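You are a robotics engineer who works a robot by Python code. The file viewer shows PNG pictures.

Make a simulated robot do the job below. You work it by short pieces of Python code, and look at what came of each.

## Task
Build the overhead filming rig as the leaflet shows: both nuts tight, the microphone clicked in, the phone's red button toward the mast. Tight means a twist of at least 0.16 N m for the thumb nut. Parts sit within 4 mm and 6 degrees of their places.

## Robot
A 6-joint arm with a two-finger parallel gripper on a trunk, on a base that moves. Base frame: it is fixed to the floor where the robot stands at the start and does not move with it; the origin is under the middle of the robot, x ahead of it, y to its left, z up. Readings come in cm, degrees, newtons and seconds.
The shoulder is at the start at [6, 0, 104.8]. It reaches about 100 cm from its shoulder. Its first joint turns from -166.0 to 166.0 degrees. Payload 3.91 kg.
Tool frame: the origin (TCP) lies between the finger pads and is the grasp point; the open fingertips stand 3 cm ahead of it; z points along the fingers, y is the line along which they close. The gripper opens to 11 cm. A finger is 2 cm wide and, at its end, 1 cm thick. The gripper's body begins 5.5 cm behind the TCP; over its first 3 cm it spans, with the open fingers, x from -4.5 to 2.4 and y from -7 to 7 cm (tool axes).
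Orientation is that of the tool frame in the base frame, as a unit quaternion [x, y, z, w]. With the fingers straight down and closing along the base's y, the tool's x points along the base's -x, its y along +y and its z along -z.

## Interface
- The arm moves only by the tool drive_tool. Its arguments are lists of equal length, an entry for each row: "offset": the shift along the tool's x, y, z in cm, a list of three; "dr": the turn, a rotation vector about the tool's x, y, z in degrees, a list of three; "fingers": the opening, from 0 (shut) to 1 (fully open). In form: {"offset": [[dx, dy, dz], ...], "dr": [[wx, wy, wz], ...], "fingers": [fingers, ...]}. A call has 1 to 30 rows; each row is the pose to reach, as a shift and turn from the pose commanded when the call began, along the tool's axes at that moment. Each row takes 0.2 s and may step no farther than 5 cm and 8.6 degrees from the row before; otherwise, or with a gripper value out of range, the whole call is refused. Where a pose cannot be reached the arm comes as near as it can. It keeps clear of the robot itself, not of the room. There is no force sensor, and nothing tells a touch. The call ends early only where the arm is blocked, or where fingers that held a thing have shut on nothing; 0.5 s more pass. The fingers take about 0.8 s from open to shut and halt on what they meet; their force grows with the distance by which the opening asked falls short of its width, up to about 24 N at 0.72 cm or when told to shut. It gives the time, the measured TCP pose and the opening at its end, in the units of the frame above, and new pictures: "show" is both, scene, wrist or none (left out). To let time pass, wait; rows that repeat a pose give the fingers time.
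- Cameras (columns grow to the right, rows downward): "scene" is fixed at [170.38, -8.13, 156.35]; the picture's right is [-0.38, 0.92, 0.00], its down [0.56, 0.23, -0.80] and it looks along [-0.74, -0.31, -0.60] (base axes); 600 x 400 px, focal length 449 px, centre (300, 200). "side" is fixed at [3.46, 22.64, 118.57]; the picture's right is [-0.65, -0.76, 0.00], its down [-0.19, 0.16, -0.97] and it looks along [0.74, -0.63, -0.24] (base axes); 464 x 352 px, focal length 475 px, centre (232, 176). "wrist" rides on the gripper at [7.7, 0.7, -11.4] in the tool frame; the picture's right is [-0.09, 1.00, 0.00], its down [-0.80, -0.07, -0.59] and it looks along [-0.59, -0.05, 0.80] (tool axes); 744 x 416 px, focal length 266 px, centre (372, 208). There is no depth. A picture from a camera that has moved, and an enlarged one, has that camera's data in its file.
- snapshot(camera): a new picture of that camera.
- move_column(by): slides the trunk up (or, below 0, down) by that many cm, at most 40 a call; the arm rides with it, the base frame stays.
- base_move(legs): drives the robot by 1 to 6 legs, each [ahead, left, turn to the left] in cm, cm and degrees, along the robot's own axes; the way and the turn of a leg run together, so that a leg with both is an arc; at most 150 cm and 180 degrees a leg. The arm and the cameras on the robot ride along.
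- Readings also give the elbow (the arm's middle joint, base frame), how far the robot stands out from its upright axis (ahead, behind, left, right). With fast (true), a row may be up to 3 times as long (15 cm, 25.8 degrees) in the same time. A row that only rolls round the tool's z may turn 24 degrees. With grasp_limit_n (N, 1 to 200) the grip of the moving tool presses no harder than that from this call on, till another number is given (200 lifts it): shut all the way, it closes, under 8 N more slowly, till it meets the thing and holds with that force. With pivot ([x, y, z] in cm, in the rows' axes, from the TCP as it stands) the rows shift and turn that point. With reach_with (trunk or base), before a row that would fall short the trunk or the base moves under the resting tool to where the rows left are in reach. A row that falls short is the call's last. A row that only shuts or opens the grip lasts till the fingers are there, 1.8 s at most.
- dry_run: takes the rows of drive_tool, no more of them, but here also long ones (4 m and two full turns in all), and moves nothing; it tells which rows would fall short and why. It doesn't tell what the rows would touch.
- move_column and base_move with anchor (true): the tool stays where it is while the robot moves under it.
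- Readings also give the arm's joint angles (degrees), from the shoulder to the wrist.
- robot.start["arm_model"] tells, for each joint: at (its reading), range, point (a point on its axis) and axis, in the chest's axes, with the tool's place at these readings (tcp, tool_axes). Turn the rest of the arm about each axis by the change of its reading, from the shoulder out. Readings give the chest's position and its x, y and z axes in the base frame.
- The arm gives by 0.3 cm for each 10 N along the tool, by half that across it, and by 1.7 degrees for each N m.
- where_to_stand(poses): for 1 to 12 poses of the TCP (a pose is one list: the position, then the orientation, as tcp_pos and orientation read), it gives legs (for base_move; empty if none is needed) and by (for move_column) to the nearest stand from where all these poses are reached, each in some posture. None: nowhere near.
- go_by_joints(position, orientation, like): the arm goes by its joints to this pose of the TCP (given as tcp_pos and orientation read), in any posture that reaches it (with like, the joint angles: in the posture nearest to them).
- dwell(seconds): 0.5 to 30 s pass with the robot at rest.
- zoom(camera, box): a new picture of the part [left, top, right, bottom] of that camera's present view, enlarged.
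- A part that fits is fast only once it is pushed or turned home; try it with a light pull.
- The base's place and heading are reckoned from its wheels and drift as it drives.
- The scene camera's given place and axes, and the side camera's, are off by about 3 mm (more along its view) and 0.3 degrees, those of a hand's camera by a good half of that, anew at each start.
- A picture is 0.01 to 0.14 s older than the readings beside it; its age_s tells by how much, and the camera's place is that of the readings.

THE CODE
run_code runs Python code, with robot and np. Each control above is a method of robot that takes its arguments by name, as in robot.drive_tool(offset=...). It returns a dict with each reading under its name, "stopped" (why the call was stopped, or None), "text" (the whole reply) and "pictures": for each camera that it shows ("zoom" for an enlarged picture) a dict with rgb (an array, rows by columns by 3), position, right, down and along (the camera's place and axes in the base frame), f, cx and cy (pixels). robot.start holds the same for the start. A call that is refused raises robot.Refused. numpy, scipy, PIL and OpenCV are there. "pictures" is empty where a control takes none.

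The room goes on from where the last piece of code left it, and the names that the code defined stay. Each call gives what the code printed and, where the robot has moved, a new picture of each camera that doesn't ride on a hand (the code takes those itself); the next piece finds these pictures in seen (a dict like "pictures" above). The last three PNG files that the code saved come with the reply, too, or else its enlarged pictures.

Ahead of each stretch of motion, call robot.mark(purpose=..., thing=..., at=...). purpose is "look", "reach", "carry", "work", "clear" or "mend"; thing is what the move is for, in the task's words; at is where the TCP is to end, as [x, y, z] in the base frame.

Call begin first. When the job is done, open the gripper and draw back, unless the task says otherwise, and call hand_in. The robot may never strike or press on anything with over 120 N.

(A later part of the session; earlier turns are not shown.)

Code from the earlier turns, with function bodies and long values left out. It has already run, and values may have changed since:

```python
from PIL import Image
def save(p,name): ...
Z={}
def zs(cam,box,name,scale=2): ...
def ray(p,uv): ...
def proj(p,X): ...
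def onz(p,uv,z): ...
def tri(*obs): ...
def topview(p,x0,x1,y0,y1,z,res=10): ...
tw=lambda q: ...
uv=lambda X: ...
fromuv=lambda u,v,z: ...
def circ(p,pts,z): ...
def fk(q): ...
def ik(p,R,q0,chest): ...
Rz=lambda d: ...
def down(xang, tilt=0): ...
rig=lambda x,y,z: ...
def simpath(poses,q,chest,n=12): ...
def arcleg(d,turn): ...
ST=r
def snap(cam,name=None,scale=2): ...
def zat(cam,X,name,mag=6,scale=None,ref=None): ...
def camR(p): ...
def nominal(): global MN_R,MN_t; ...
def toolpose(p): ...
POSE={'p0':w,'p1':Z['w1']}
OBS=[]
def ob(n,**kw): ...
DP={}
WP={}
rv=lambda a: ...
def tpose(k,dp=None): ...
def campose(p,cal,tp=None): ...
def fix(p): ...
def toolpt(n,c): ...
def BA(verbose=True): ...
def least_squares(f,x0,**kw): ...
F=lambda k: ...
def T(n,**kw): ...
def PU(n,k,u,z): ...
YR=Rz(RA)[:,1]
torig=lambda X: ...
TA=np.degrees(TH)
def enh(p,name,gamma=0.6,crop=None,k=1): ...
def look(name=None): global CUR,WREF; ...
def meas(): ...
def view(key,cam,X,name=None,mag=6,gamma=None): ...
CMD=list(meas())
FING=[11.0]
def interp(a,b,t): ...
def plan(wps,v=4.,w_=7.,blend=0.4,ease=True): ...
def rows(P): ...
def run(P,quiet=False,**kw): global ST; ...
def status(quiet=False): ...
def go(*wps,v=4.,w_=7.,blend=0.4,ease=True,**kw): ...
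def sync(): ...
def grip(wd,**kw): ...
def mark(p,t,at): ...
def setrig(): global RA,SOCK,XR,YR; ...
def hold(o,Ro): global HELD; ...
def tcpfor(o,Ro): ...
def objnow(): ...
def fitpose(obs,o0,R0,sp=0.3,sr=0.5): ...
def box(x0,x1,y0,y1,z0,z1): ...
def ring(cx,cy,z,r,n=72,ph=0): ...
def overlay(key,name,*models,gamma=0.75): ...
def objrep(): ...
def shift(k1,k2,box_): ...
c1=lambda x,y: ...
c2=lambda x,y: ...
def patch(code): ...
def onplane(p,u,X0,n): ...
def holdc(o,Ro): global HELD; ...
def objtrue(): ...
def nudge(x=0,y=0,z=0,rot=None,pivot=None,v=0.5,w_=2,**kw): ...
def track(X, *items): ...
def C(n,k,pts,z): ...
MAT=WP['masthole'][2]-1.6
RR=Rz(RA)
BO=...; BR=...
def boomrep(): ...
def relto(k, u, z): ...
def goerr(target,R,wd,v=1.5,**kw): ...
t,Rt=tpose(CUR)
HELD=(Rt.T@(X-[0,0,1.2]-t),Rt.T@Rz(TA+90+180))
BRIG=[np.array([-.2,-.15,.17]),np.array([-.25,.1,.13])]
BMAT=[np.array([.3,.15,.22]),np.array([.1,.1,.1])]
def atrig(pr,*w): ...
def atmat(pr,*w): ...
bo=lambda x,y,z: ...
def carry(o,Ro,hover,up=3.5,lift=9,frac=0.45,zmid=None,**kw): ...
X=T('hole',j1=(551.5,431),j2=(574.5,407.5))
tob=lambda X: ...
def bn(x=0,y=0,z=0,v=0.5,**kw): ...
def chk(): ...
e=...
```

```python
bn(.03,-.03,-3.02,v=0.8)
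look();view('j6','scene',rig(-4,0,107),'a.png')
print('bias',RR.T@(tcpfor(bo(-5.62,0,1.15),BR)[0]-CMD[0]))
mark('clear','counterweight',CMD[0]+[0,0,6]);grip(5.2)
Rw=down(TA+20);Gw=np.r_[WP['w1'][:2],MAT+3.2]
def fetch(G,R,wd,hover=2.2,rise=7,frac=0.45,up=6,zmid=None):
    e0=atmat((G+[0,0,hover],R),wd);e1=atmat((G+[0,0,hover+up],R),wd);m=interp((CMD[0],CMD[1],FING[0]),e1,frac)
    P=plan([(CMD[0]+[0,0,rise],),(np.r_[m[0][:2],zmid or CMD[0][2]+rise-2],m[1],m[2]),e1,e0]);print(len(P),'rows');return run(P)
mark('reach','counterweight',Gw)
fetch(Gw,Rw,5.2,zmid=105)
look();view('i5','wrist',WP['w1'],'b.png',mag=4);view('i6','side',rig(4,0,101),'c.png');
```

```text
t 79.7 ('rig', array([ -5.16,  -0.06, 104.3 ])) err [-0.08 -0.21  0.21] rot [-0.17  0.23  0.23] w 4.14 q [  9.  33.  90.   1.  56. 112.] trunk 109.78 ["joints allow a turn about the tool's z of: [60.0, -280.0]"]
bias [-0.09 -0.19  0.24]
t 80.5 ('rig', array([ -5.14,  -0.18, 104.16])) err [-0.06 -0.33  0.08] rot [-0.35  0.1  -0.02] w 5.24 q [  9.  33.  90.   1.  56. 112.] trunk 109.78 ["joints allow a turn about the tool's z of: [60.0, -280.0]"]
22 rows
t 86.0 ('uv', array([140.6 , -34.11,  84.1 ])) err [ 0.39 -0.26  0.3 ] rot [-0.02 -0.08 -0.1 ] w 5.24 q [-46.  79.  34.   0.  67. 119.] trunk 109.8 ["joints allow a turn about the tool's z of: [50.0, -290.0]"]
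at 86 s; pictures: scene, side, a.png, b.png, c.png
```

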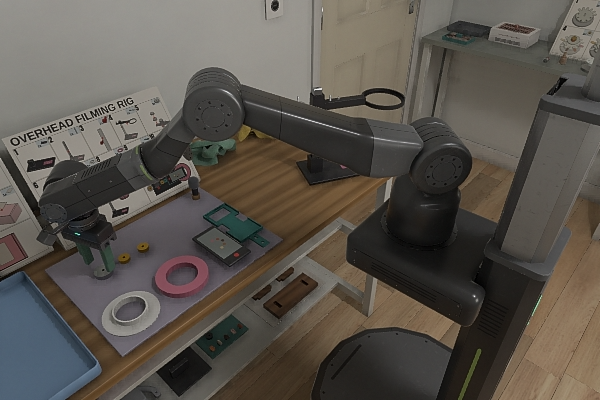

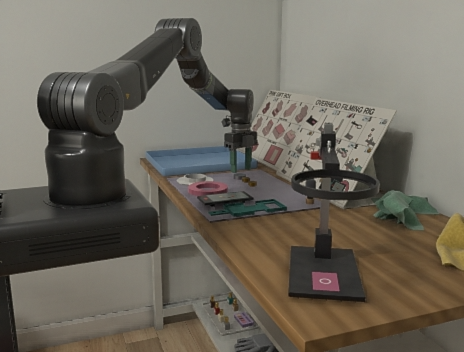

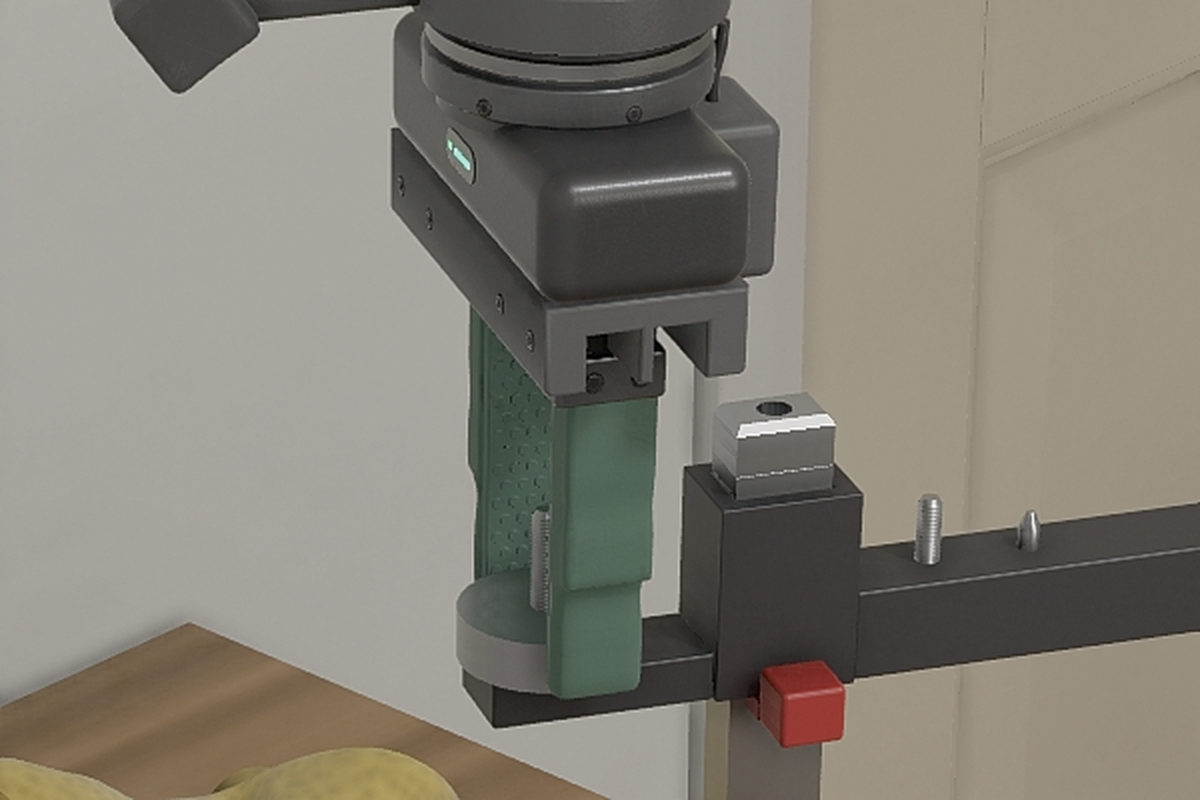

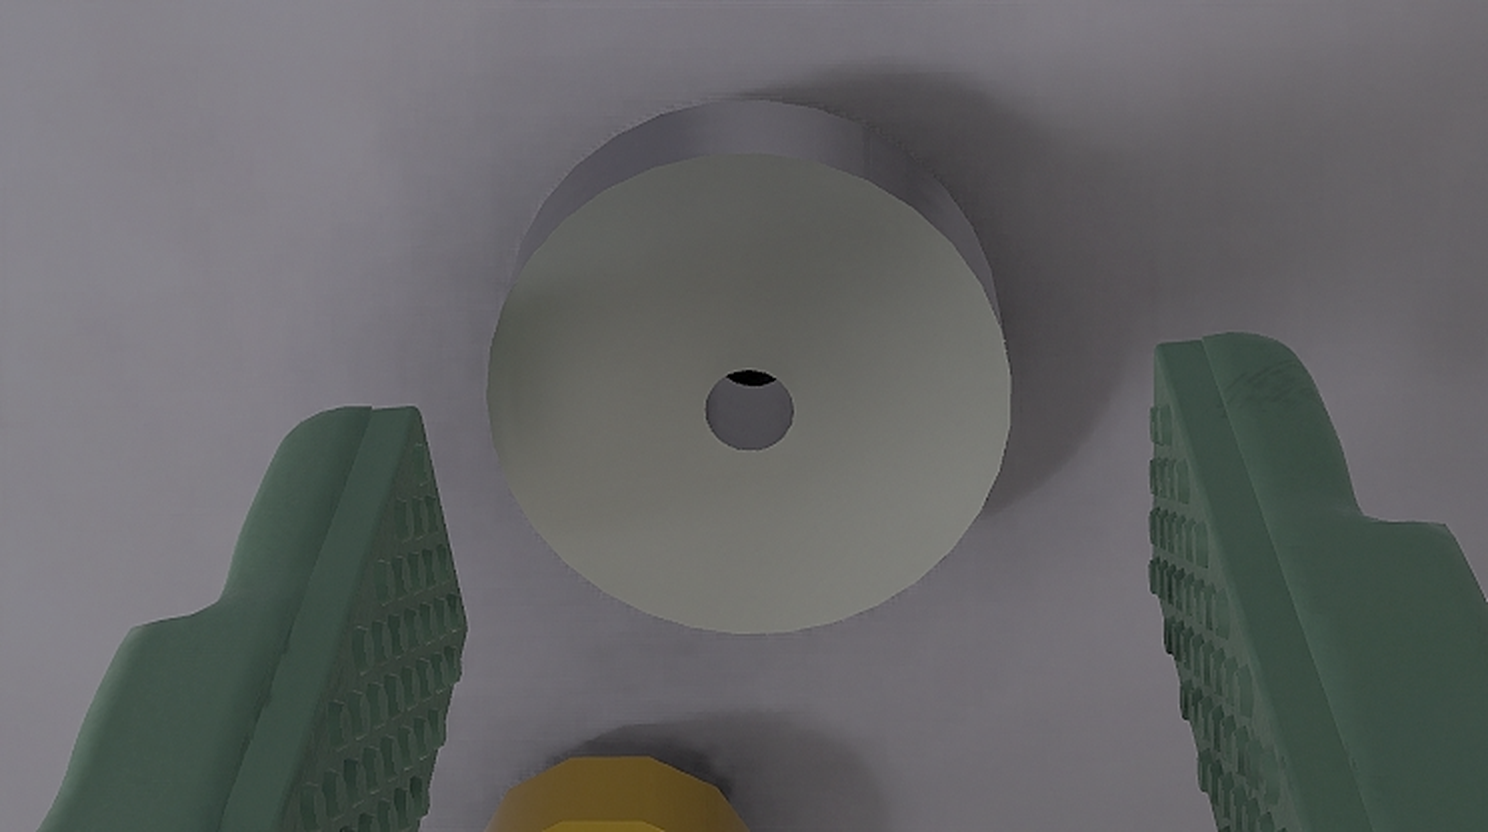

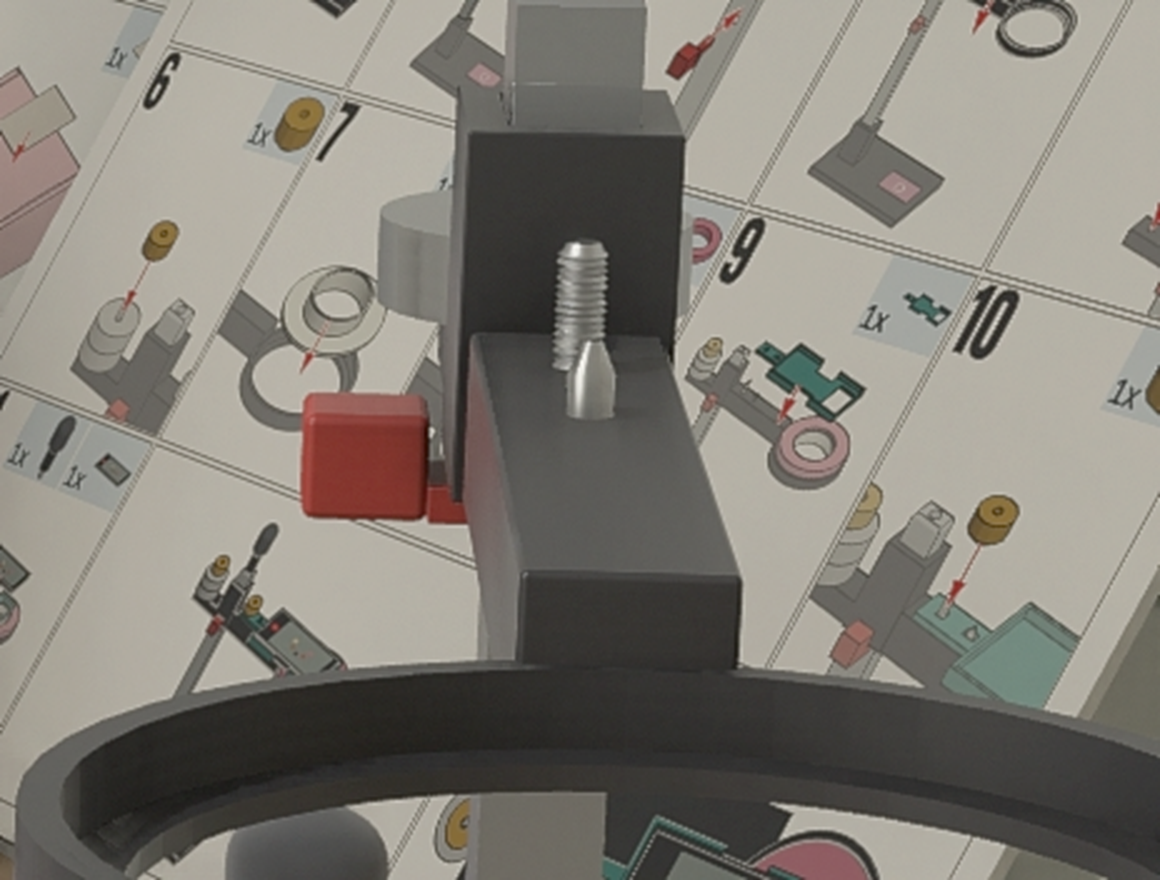

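```python
from scipy.ndimage import map_coordinates,gaussian_filter
def edgefit(items,o0,R0,sp=(.3,.3,.3),sr=(.01,.01,.01),win=(10,5,3),thr=2.0,verbose=True):
    # items: (key,[polylines in object frame]); fits the object's pose to picture edges
    x=np.zeros(6);D=[]
    for k,L in items:
        p=dict(F(k),sc=1);im=np.stack([gaussian_filter(255*(p['rgb'][...,c]/255.)**.7,.8) for c in range(3)]);M=[];Tn=[]
        for l in L:
            for a,b in zip(l[:-1],l[1:]):
                n=max(1,int(np.linalg.norm(b-a)/.15))
                for s in (np.arange(n)+.5)/n: M.append(a+(b-a)*s);Tn.append((b-a)/np.linalg.norm(b-a))
        D.append((p,im,np.array(M),np.array(Tn)))
    pose=lambda x:(o0+R0@x[:3],R0@rv(x[3:]))
    for W in win:
        o,R=pose(x);E=[]
        for p,im,M,Tn in D:
            u=proj(p,o+M@R.T);tt=proj(p,o+(M+.01*Tn)@R.T)-u;tt/=np.linalg.norm(tt,axis=1)[:,None];nn=np.c_[-tt[:,1],tt[:,0]]
            s=np.arange(-W,W+.01,.25);Q=u[:,None]+nn[:,None]*s[None,:,None]
            ok=(Q.min(1)>1).all(1)&(Q[...,0].max(1)<im.shape[2]-1)&(Q[...,1].max(1)<im.shape[1]-1)
            v=np.stack([map_coordinates(im[c],[Q[...,1]-.5,Q[...,0]-.5],order=3,mode='nearest') for c in range(3)]);g=np.linalg.norm(np.gradient(v,.25,axis=2),axis=0)
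            j=g.argmax(1);ok&=(g.max(1)>thr)&(j>0)&(j<len(s)-1);E.append((p,M[ok],nn[ok],(u+nn*s[j][:,None])[ok]))
        def res(x):
            o,R=pose(x);return np.r_[np.concatenate([((proj(p,o+M@R.T)-q)*nn).sum(1) for p,M,nn,q in E])]
        for it in range(6):
            r=res(x);w_=1/(1+(r/max(.5,W/5))**2);J=np.stack([(res(x+1e-3*np.eye(6)[i])-r)/1e-3 for i in range(6)],1);Pm=np.diag(1/np.r_[sp,sr]**2)
            x=x-np.linalg.solve(J.T@(J*w_[:,None])/4+Pm,J.T@(w_*r)/4+Pm@x)
    r=res(x)
    if verbose: print('edgefit n',[len(e[1]) for e in E],'inl %.2f'%(np.abs(r)<.8).mean(),'shift',x.round(3).tolist())
    return pose(x)
X=PU('w1','i5',(750,410),WP['w1'][2])
goerr(np.r_[X[:2],MAT+3.15],Rw,5.2);grip(0)
assert 4.0<ST['width']<4.3
look();view('i7','wrist',WP['w1'],None,mag=4)
t,Rt=tpose(CUR);X0=np.r_[t[:2],WP['w1'][2]];X0=X0+Rt[:,0]*((X-X0)@Rt[:,0])
X,_=edgefit([('i7',ring(0,0,0,2.1)+ring(0,0,0,.35,36))],X0,np.eye(3),sp=(.3,.3,.01),win=(20,8,3))
HELD=(Rt.T@(X-[0,0,1.2]-t),Rt.T@Rz(TA+20+180));print(HELD[0])
assert abs(HELD[0][1])<.06
BO=BO-0.05*YR;BRIG=[np.array([-.09,-.19,.22]),np.array([-.2,.15,.2])]
mark('carry','counterweight',tcpfor(bo(-5.6,0,2.3),BR)[0])
carry(bo(-5.62,0,4.8),BR,0.5)
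look();view('j1','scene',rig(-4,0,107),'a.png');view('j2','side',rig(-5.4,0,106),'b.png');objrep()
```

```text
w1 uv [140.58 -33.74  79.82] rig [-62.28 -24.79  79.82]
t 87.1 ('uv', array([140.41, -33.46,  81.73])) err [0.23 0.02 0.26] rot [-0.15 -0.14 -0.25] w 5.24 q [-47.  80.  35.   0.  65. 119.] trunk 109.8 ["joints allow a turn about the tool's z of: [50.0, -290.0]"]
t 88.2 ('uv', array([140.42, -33.43,  81.72])) err [0.23 0.05 0.25] rot [-0.03  0.01  0.02] w 4.15 q [-47.  80.  34.   0.  65. 119.] trunk 109.8 ["joints allow a turn about the tool's z of: [50.0, -290.0]"]
edgefit n [106] inl 0.92 shift [-0.053, 0.003, 0.004, 0.0, 0.0, 0.0]
[-0.01 -0.    3.1 ]
22 rows
t 93.6 ('rig', array([ -5.53,  -0.08, 108.4 ])) err [-0.29 -0.18  0.4 ] rot [-0.36  0.09 -0.07] w 4.15 q [  8.  30.  86.   1.  63. 113.] trunk 109.76 ["joints allow a turn about the tool's z of: [60.0, -280.0]"]
  obj [ -5.56  -0.09 105.3 ] [-0.01  0.78 -0.35]
at 94 s; pictures: scene, side, a.png, b.png
```

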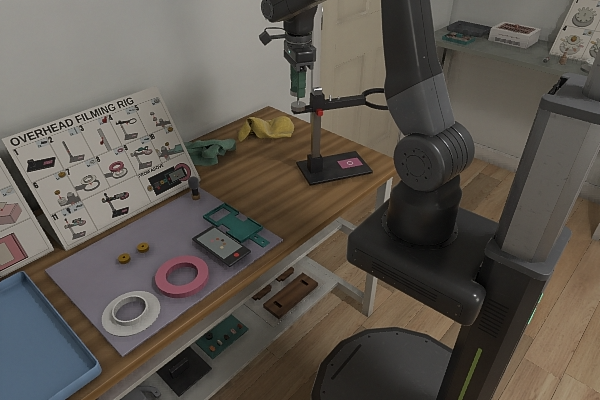

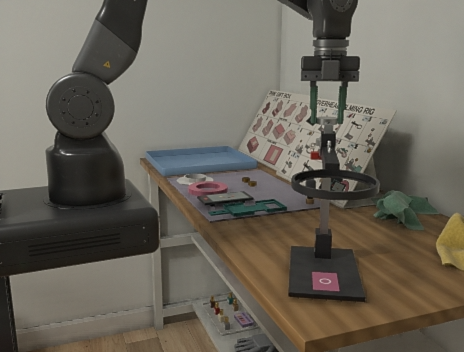

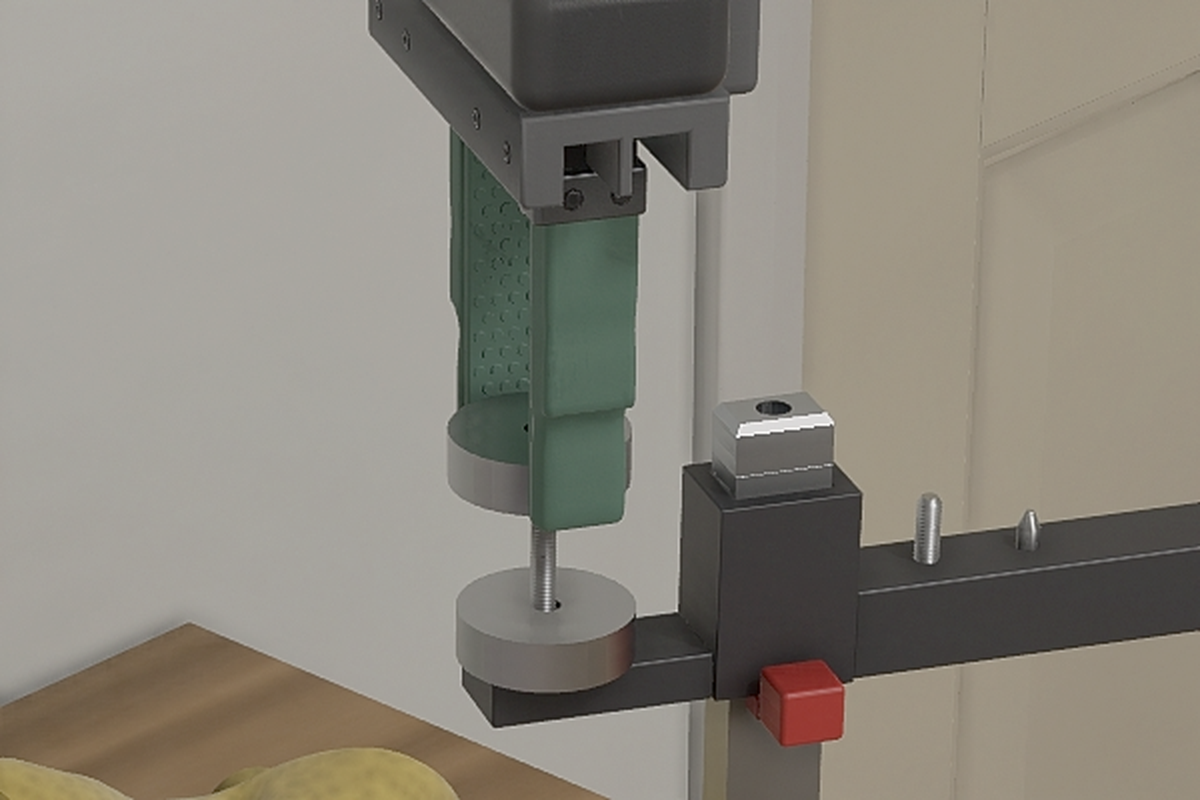

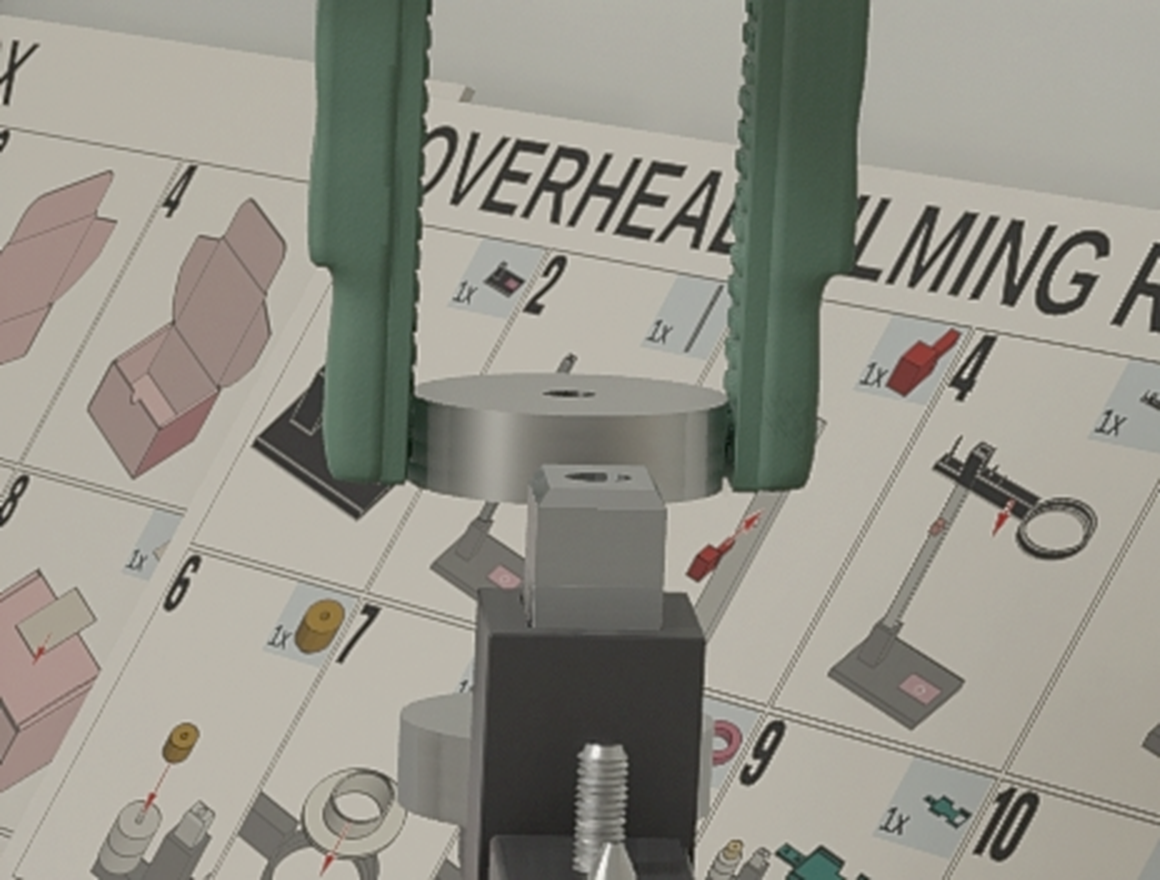

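```python
X=T('hole',j1=(539.5,428),j2=(568.5,394));e=tob(X);print(e)
def chk():
    look();view('j4','scene',rig(-4,0,107),'a.png');view('j5','side',rig(-5.4,0,106),'b.png')
    d=track(X,('j1','j4',(460,330,630,450)),('j2','j5',(330,60,420,260)));e=tob(X+RR@d);print(e);return e
bn(.6*(-5.6-e[0]),-.6*e[1],6.15-e[2]);e=chk()
if np.hypot(e[0]+5.6,e[1])<0.11:
    bn(0,0,-.8,v=0.4);e=chk()
```

```text
hole xyz [ 64.44 -53.37 106.6 ] uv [ 79.02 -27.51 106.6 ] rig [ -5.51  -0.18 106.6 ] [0.01 0.01]
[-5.79 -0.09  6.79]
t 94.6 ('rig', array([ -5.3 ,  -0.19, 107.59])) err [-0.16 -0.35  0.24] rot [-0.39  0.14 -0.03] w 4.15 q [  8.  31.  87.   1.  62. 113.] trunk 109.76 ["joints allow a turn about the tool's z of: [60.0, -280.0]"]
   j4 [ 7.7  33.79] 0.99
   j5 [-1.7  64.47] 0.96
  moved [0.185, 0.011, -0.845] res [ 0.03  0.11  0.03 -0.06]
[-5.59 -0.08  5.95]
t 95.8 ('rig', array([ -5.47,  -0.03, 106.83])) err [-0.32 -0.18  0.27] rot [-0.42  0.11 -0.02] w 4.15 q [  8.  32.  87.   1.  61. 113.] trunk 109.76 ["joints allow a turn about the tool's z of: [60.0, -280.0]"]
   j4 [ 5.65 67.86] 0.98
   j5 [  4.09 129.02] 0.97
  moved [0.173, 0.133, -1.713] res [ 0.05  0.2   0.06 -0.11]
[-5.59  0.04  5.08]
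at 96 s; pictures: scene, side, a.png, b.png
```

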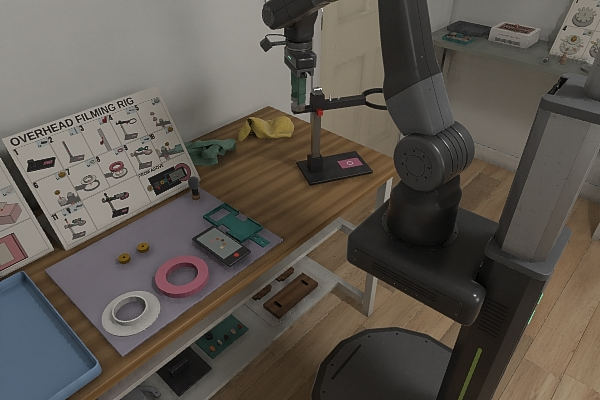

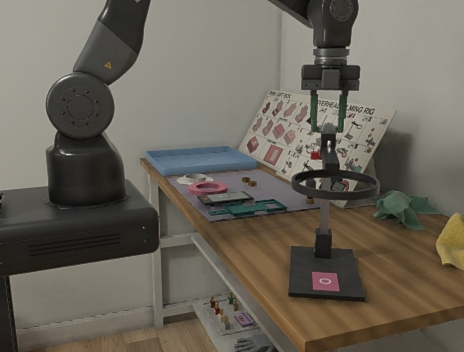

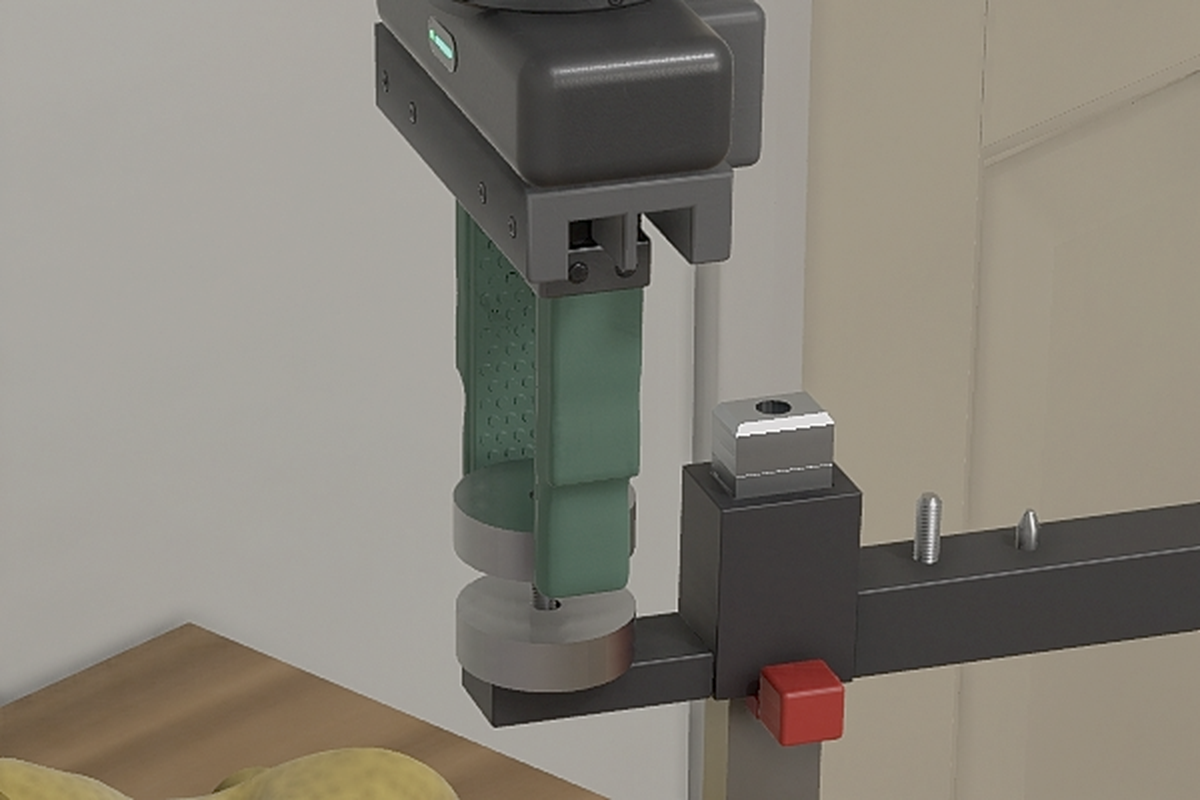

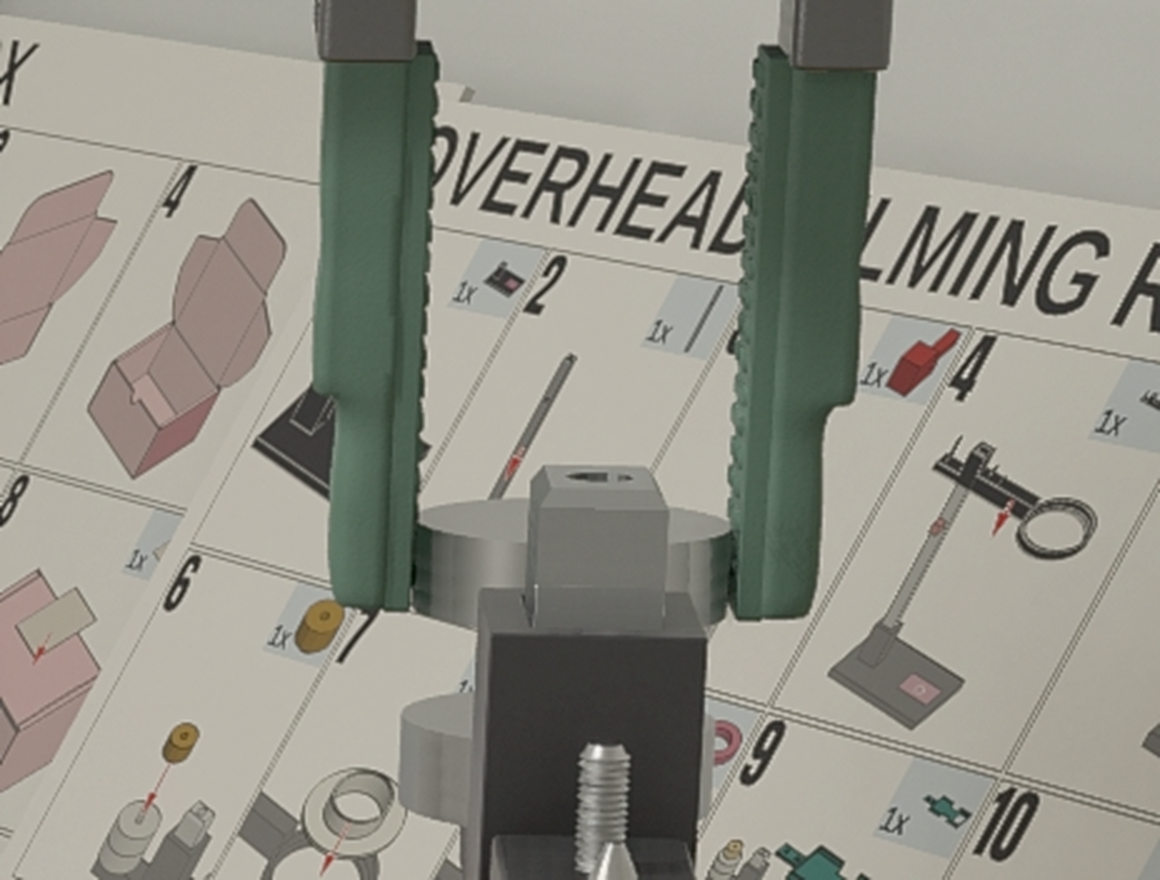

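```python
Q=np.array([onz(F('e6'),q,WP['n1'][2]) for q in [(480,308),(546,203),(669,156),(816,179),(938,268),(1004,392),(999,517),(929,611),(812,652),(680,632),(561,555),(487,438)]])
def phase(Q):
    c=Q.mean(0);d=Q-c;return c,np.linalg.norm(d,axis=1).mean(),np.degrees(np.angle(np.exp(12j*np.arctan2(d[:,1],d[:,0])).mean()))/12
c,r_,ph1=phase(Q);print(uv(c),r_,ph1-TA)
Q=np.array([onz(F('m3'),q,WP['n2'][2]) for q in [(300,457),(350,339),(526,279),(767,296),(991,384),(1125,507),(1147,626),(1071,713),(919,756),(727,747),(532,687),(373,583)]])
c,r_,ph2=phase(Q);print(uv(c),r_,ph2-TA)
bn(0,-.02,-1.53,v=0.7)
print('bias',RR.T@(tcpfor(bo(-5.6,0,2.35),BR)[0]-CMD[0]))
mark('clear','counterweight',CMD[0]+[0,0,6]);grip(5.2)
xa=ph1+15+30*np.round((85-ph1-15)/30);print(xa)
Rn=down(xa);Gn=np.r_[WP['n1'][:2],MAT+3.3]
mark('reach','thumb nut',Gn)
def fetch(G,R,wd,hover=2.2,rise=7,frac=0.45,up=6,zmid=None,w_=8,r0=0.1):
    e0=atmat((G+[0,0,hover],R),wd);e1=atmat((G+[0,0,hover+up],R),wd);s=(CMD[0],CMD[1],FING[0]);m=interp(s,e1,frac)
    P=plan([(CMD[0]+[0,0,rise],interp(s,e1,r0)[1]),(np.r_[m[0][:2],zmid or CMD[0][2]+rise-2],m[1],m[2]),(e1[0],interp(s,e1,.93)[1],wd),e0],w_=w_);print(len(P),'rows');return run(P)
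fetch(Gn,Rn,3.7,zmid=105,rise=6,r0=0.06)
look();view('k1','wrist',WP['n1'],'b.png',mag=4);view('k2','side',rig(4,0,101),'c.png');print(shift('i2','k2',(480,120,680,420)))
```

```text
[135.01 -33.7   80.01] 1.4047075284939607 29.94756011585341
[129.84 -33.69  80.01] 1.4100243043910075 30.007161425491596
t 96.9 ('rig', array([ -5.37,   0.06, 105.29])) err [-0.19 -0.09  0.26] rot [-0.31  0.1   0.06] w 4.15 q [  8.  33.  88.   1.  59. 113.] trunk 109.76 ["joints allow a turn about the tool's z of: [60.0, -280.0]"]
bias [-0.18 -0.22  0.24]
t 97.7 ('rig', array([ -5.3 ,   0.03, 105.23])) err [-0.13 -0.11  0.2 ] rot [-0.38  0.26 -0.  ] w 5.24 q [  8.  33.  88.   1.  58. 113.] trunk 109.76 ["joints allow a turn about the tool's z of: [60.0, -280.0]"]
84.50730582162176
20 rows
t 102.7 ('uv', array([134.9 , -33.88,  84.17])) err [ 0.2  -0.04  0.27] rot [-0.02 -0.1  -0.06] w 3.74 q [-43.  73.  46.   0.  60.  31.] trunk 109.76 ["joints allow a turn about the tool's z of: [140.0, -200.0]"]
(array([ 1.07, -4.17], dtype=float32), 0.98)
at 103 s; pictures: scene, side, b.png, c.png
```

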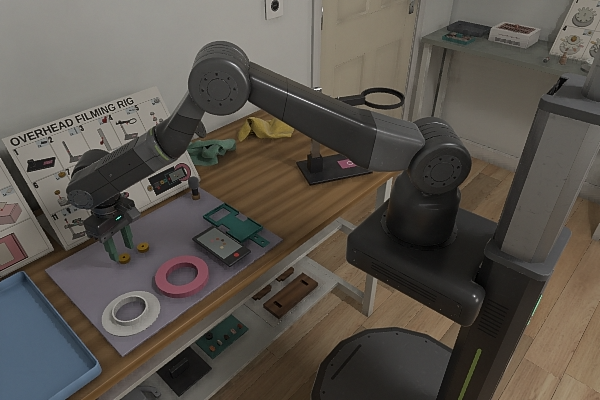

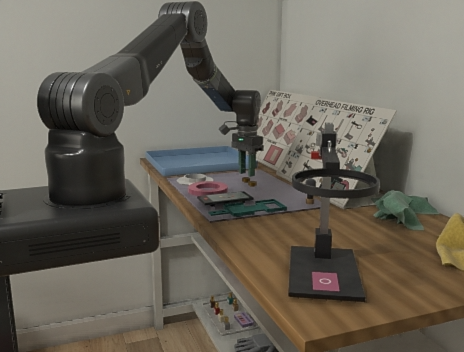

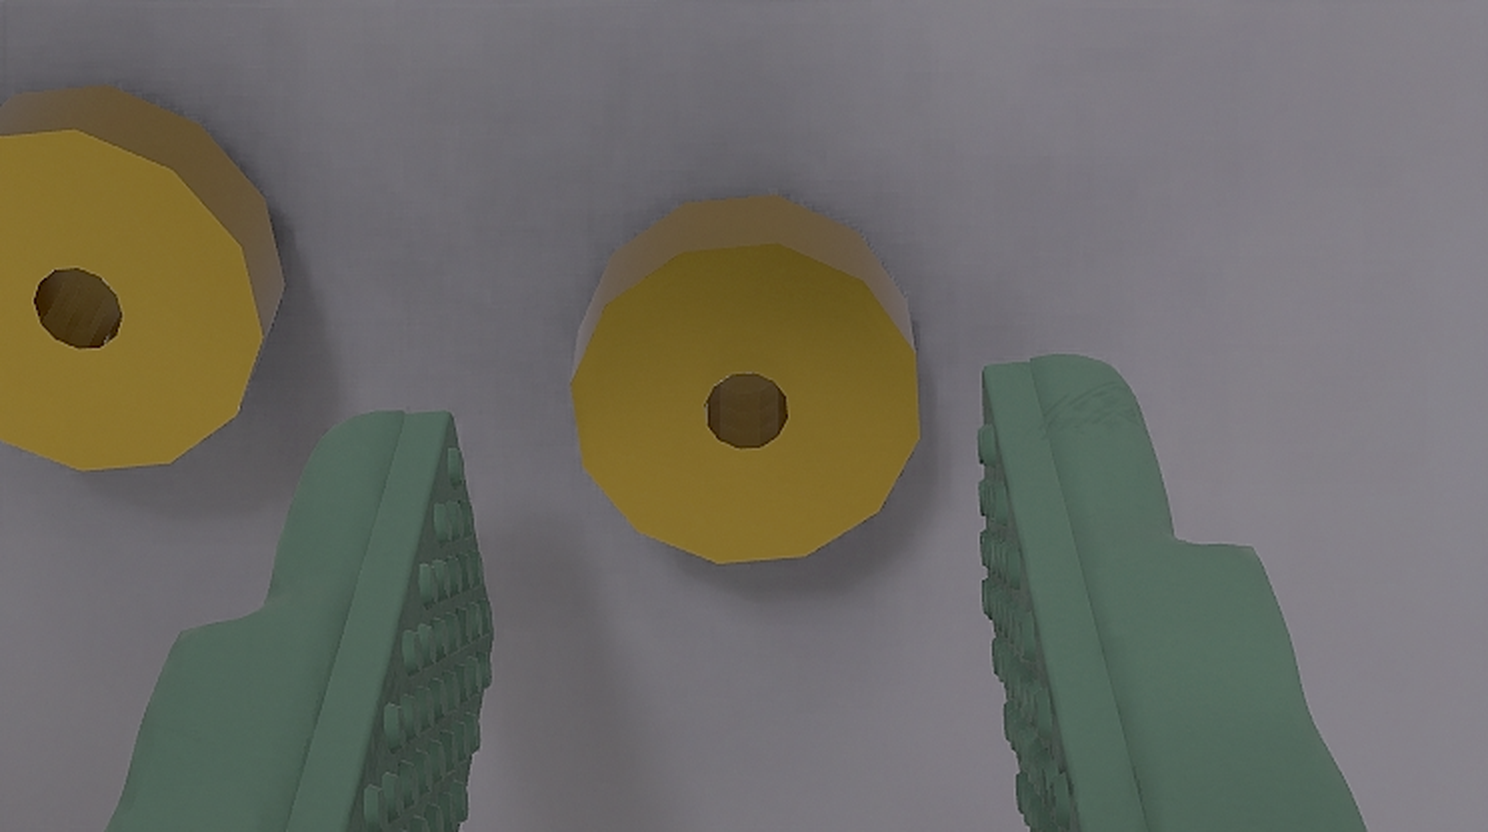

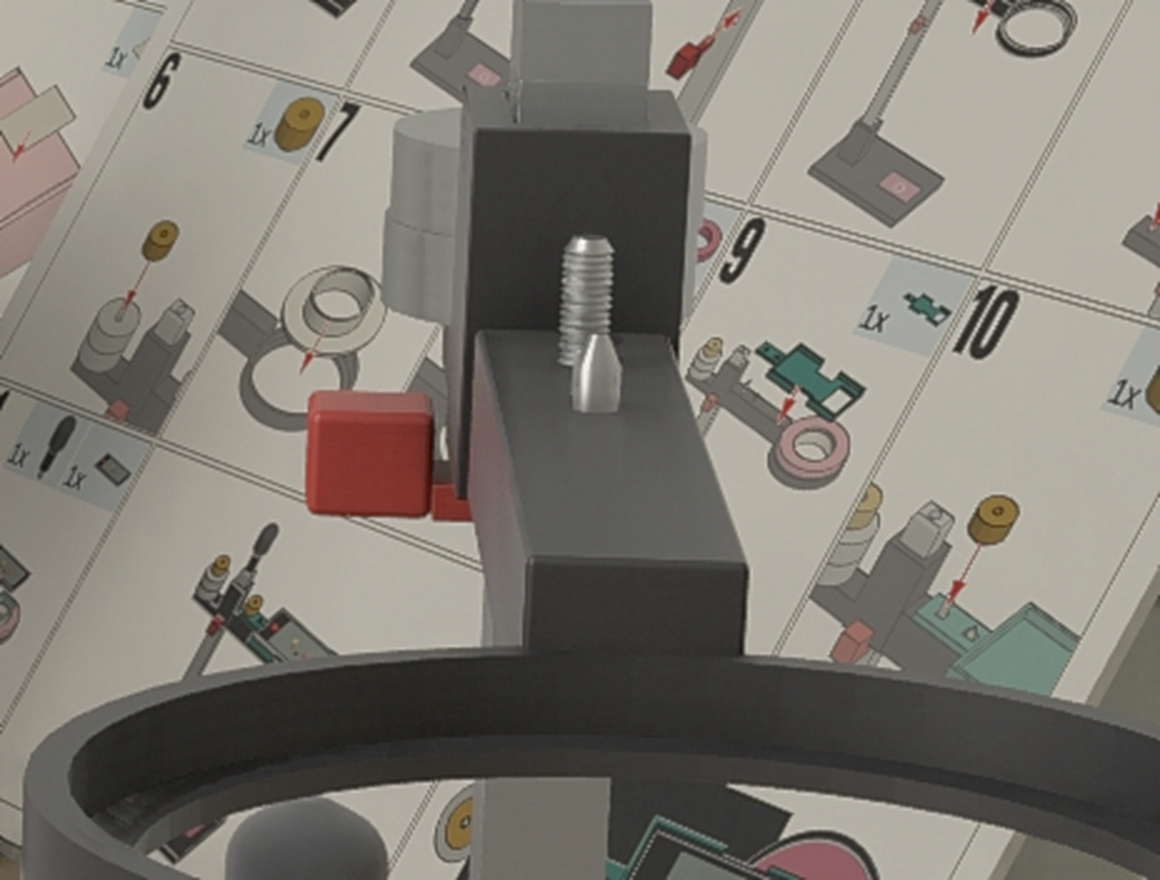

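```python
NUT=lambda ph: ring(0,0,0,1.4,12,ph)+ring(0,0,0,.33,12,ph)
X=PU('n1','k1',(747,411),WP['n1'][2])
t,Rt=tpose(CUR)
goerr(np.r_[(t+0.8*(X-t))[:2],MAT+3.3],Rn,3.7);grip(0)
assert 2.5<ST['width']<2.8
look();view('k3','wrist',WP['n1'],None,mag=4)
t,Rt=tpose(CUR);X0=np.r_[t[:2],WP['n1'][2]];X0=X0+Rt[:,0]*((X-X0)@Rt[:,0])
X,_=edgefit([('k3',NUT(ph1))],X0,np.eye(3),sp=(.3,.3,.05),sr=(.01,.01,2),win=(20,8,3))
HELD=(Rt.T@(X-[0,0,1.4]-t),Rt.T@Rz(xa));print(HELD[0])
assert abs(HELD[0][1])<.06
BO=rig(.15,-.02,99.74);BR=rv(RR@np.array([.1,.45,-.05]))@RR;BRIG=[np.array([-.16,-.22,.24]),np.array([-.3,.15,.05])]
def carry(o,Ro,hover,up=3.5,lift=9,frac=0.45,zmid=None,r0=0,r1=1,w_=8,**kw):
    e0=atrig(tcpfor(o+hover*Ro[:,2],Ro));e1=atrig(tcpfor(o+(hover+up)*Ro[:,2],Ro),0);s=(CMD[0],CMD[1],0)
    m=interp(s,e1,frac)
    P=plan([(CMD[0]+[0,0,lift],interp(s,e1,r0)[1]),(np.r_[m[0][:2],zmid or e1[0][2]],m[1]),(e1[0],interp(s,e1,r1)[1]),e0],w_=w_,**kw)
    d=robot.dry_run(**rows(P[:30]))['text'];print(len(P),'rows',d);assert 'every row' in d;return run(P)
mark('carry','thumb nut',tcpfor(bo(-5.6,0,3.5),BR)[0])
carry(bo(-5.6,0,4.8),BR@Rz(90),0.7,r0=.1,r1=.93)
look();view('l1','scene',rig(-4,0,107),'a.png');view('l2','side',rig(-5.4,0,104),'b.png');view('l3','wrist',bo(-5.6,0,5),'c.png',mag=3);objrep()
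```

```text
n1 uv [135.02 -33.64  80.01] rig [-57.39 -22.16  80.01]
t 103.9 ('uv', array([135.08, -33.69,  81.86])) err [ 0.28 -0.04  0.21] rot [ 0.25  0.01 -0.31] w 3.74 q [-43.  76.  45.   0.  59.  31.] trunk 109.76 ["joints allow a turn about the tool's z of: [140.0, -200.0]"]
t 104.7 ('uv', array([135.  , -33.76,  81.91])) err [ 0.2  -0.11  0.26] rot [ 0.32  0.1  -0.28] w 2.63 q [-43.  76.  45.   0.  60.  31.] trunk 109.76 ["joints allow a turn about the tool's z of: [140.0, -200.0]"]
edgefit n [60] inl 0.87 shift [-0.007, -0.035, 0.043, -0.0, 0.0, 0.04]
[0.05 0.   3.25]
22 rows every row is in reach
t 110.1 ('rig', array([ -5.3 ,   0.12, 108.67])) err [-0.08  0.01  0.37] rot [-0.52 -0.21 -0.16] w 2.63 q [   8.   30.   86.    0.   63. -156.] trunk 109.78 ["joints allow a turn about the tool's z of: [330.0, -10.0]"]
  obj [ -5.31   0.19 105.41] [-0.03  0.16 89.74]
at 110 s; pictures: scene, side, a.png, b.png, c.png
```

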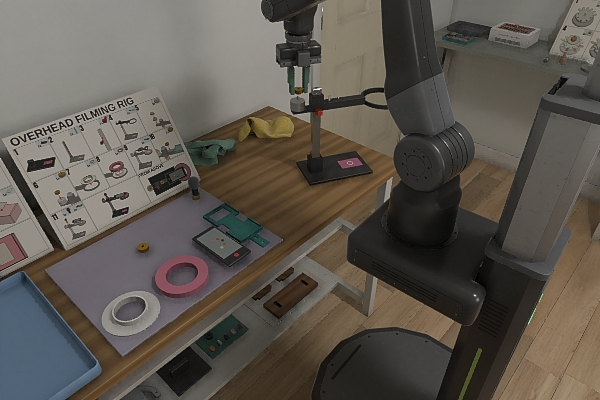

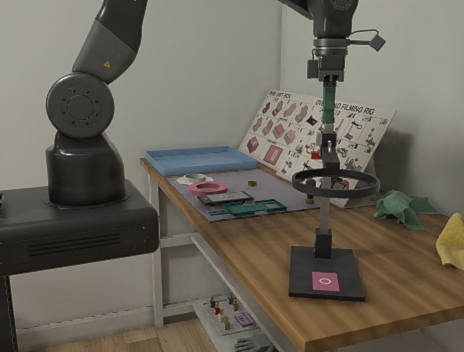

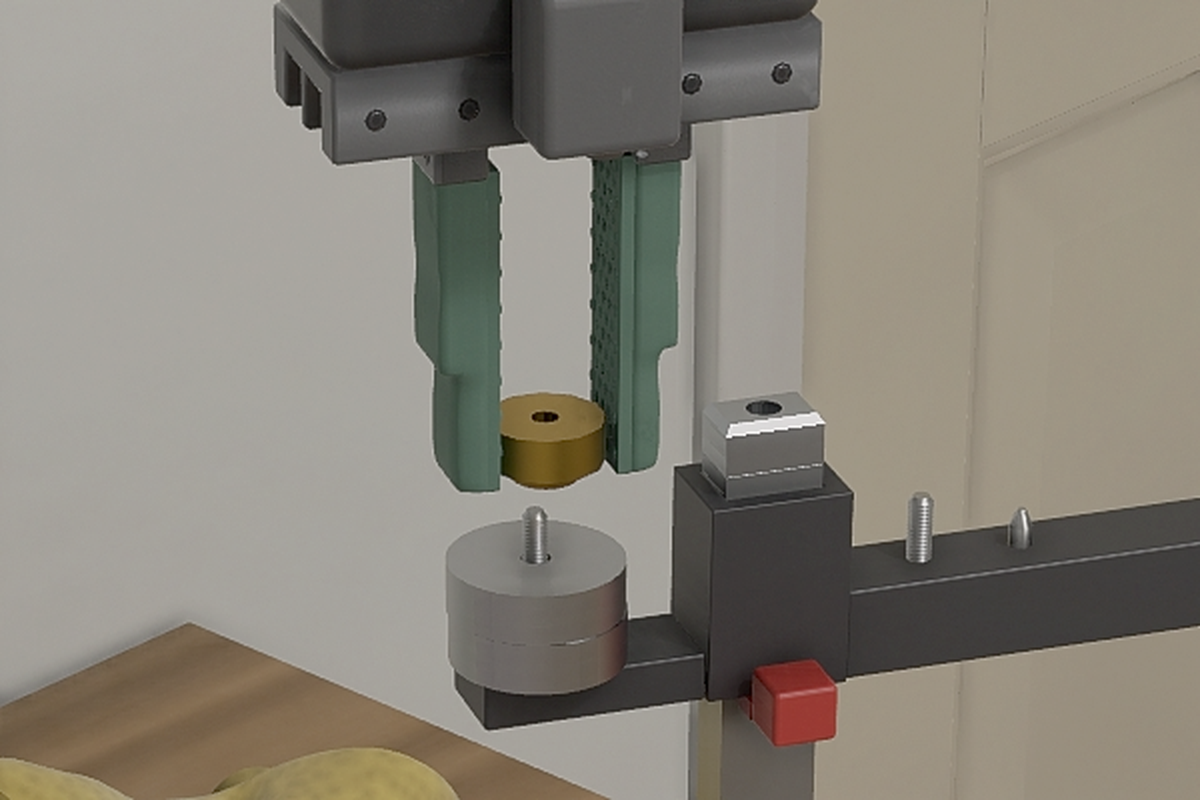

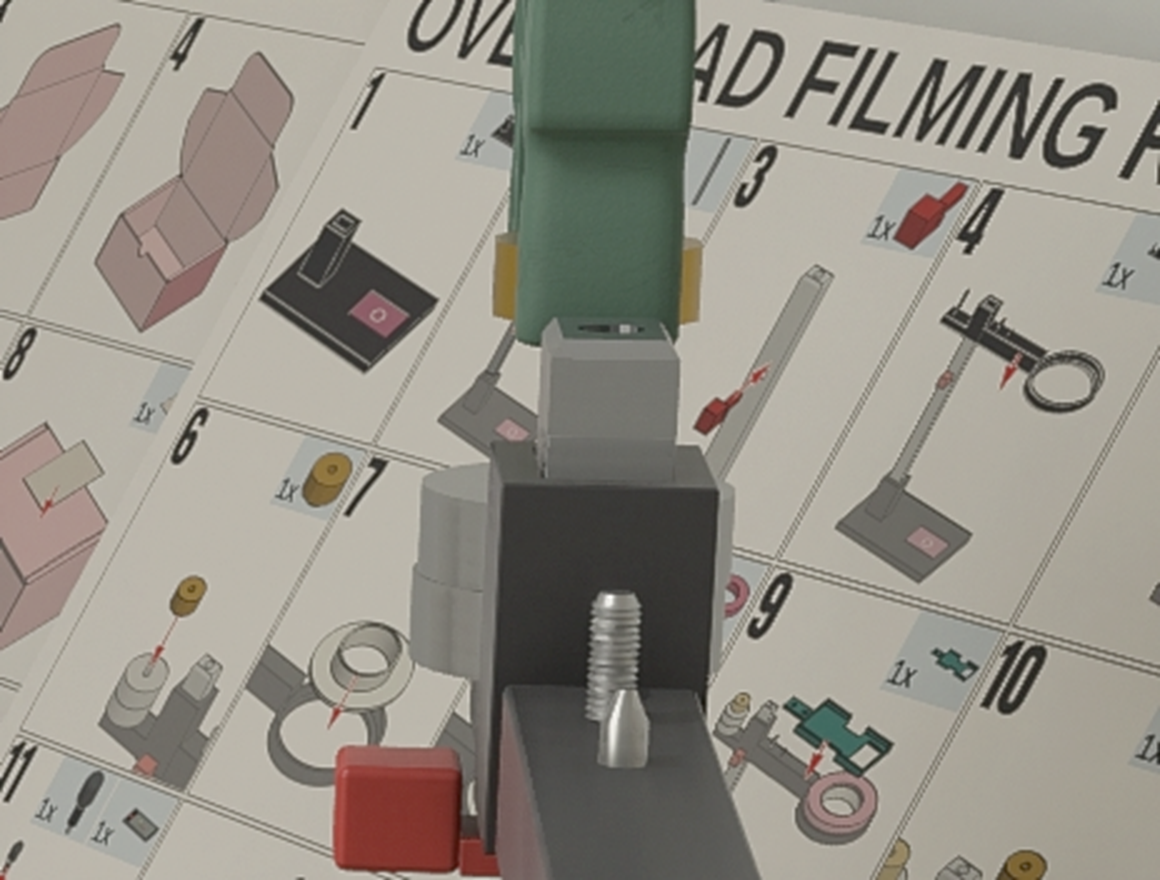

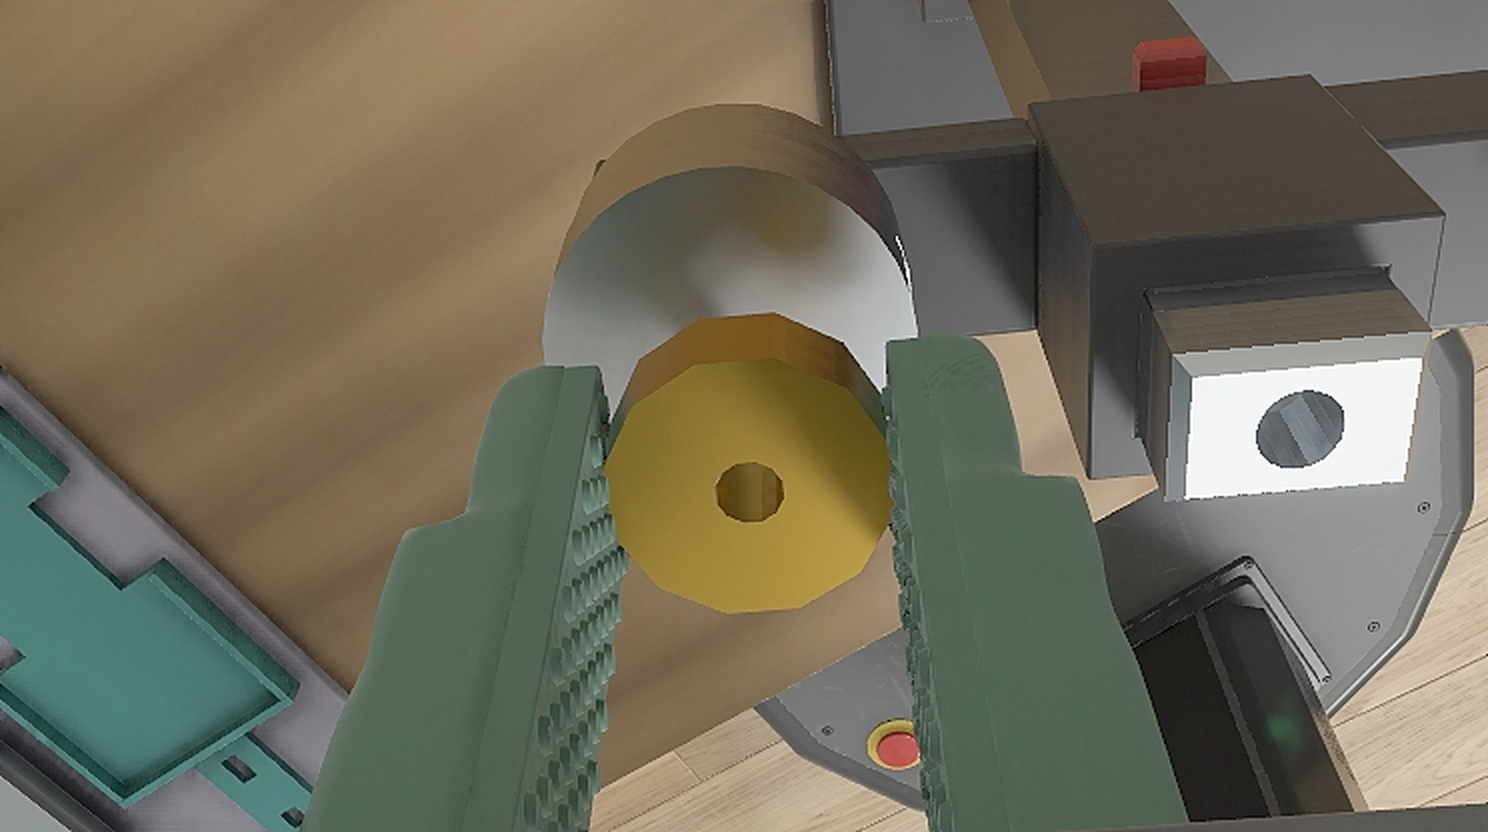

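```python
ob('Tb1',l1=(782,73));ob('Tb2',l1=(692,84));ob('Tb3',l1=(469,109));ob('Tb4',l1=(376,120))
ob('mtop2',l1=(763.5,408),l2=(611,329),l3=(1300,429));ob('nutA',l1=(545,416.5),l3=(750,492))
for k in list(POSE):
    if k!=CUR and not any(Z[q].get('pose')==k and (n[0]=='T' or Z[q]['cam']=='wrist') for n,q,_ in OBS): globals().setdefault('OLD',{})[k]=POSE.pop(k)
BA(False);POSE.update(OLD);print(DP[CUR])
BO,BR=fitpose([('l1',(674,466),(-1.72,1.32,4.8)),('l1',(712,510),(-1.72,-1.32,4.8)),('l1',(853,491),(1.72,-1.32,4.8)),('l1',(708,700),(-1.72,-1.32,0)),('l1',(535,510),(-5.6,0,4.8)),('l1',(921,495),(4,0,3.88)),('l1',(1022,508),(6.6,0,3.18)),('l1',(486,729),(-7.2,-1.2,0)),
('k2',(691,132),(1.72,1.32,4.8)),('k2',(474,127),(1.72,-1.32,4.8)),('k2',(589,238),(4,0,3.88)),('k2',(528,557),(14.75,-1.2,2.2)),('k2',(750,563),(14.75,1.2,2.2)),
('l3',(1092,246),(-1.72,1.32,4.8)),('l3',(1446,214),(1.72,1.32,4.8)),('l3',(1090,479),(-1.72,-1.32,4.8)),('l3',(1028,103),(-1.72,1.32,0)),('l3',(1310,74),(1.72,1.32,0))],BO,BR,sr=1);boomrep()
print('nut',tob(WP['nutA']),proj(F('l2'),WP['nutA']));t,Rt=tpose(CUR);print(Rt.T@(WP['nutA']-t),'tool axis in boom',np.degrees(BR.T@-Rt[:,2]))
```

```text
rms 0.5878698541242036 [('scr1', 'd2', [-2.6, 0.5]), ('sl1', 'd3', [3.9, 0.7]), ('sl4', 'w1c', [-3.2, 1.7])]
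[ 0.06  0.07 -0.07 -0.03 -0.01 -0.01]
fit res [ 0.1 -0.2  0.9  0.7 -0.4  0.4  0.4  2.1 -0.5 -0.2  0.2 -1.5 -0.4 -0.9 -0.7  3.7 -0.7 -0.2  2.5 -0.2  0.8 -4.2 -1.5  0.5  0.8  1.6  2.7  1.6 -1.6
  0.1 -0.9 -1.   1.1 -0.6 -0.5  0.1] shift [-0.18  0.03  0.01] [-0.05 -0.03  0.03]
boom [-0.03  0.01 99.75] [ 0.05  0.42 -0.02] stud1 [ -5.59   0.01 104.59] stud2 [  4.     0.01 103.6 ] hoop [ 20.98   0.01 100.79]
nut [-5.31  0.12  6.98] [598.62 238.91]
[0.08 0.   1.83] tool axis in boom [-0.19 -0.23 57.29]
at 110 s; pictures: none, as the robot has not moved
```

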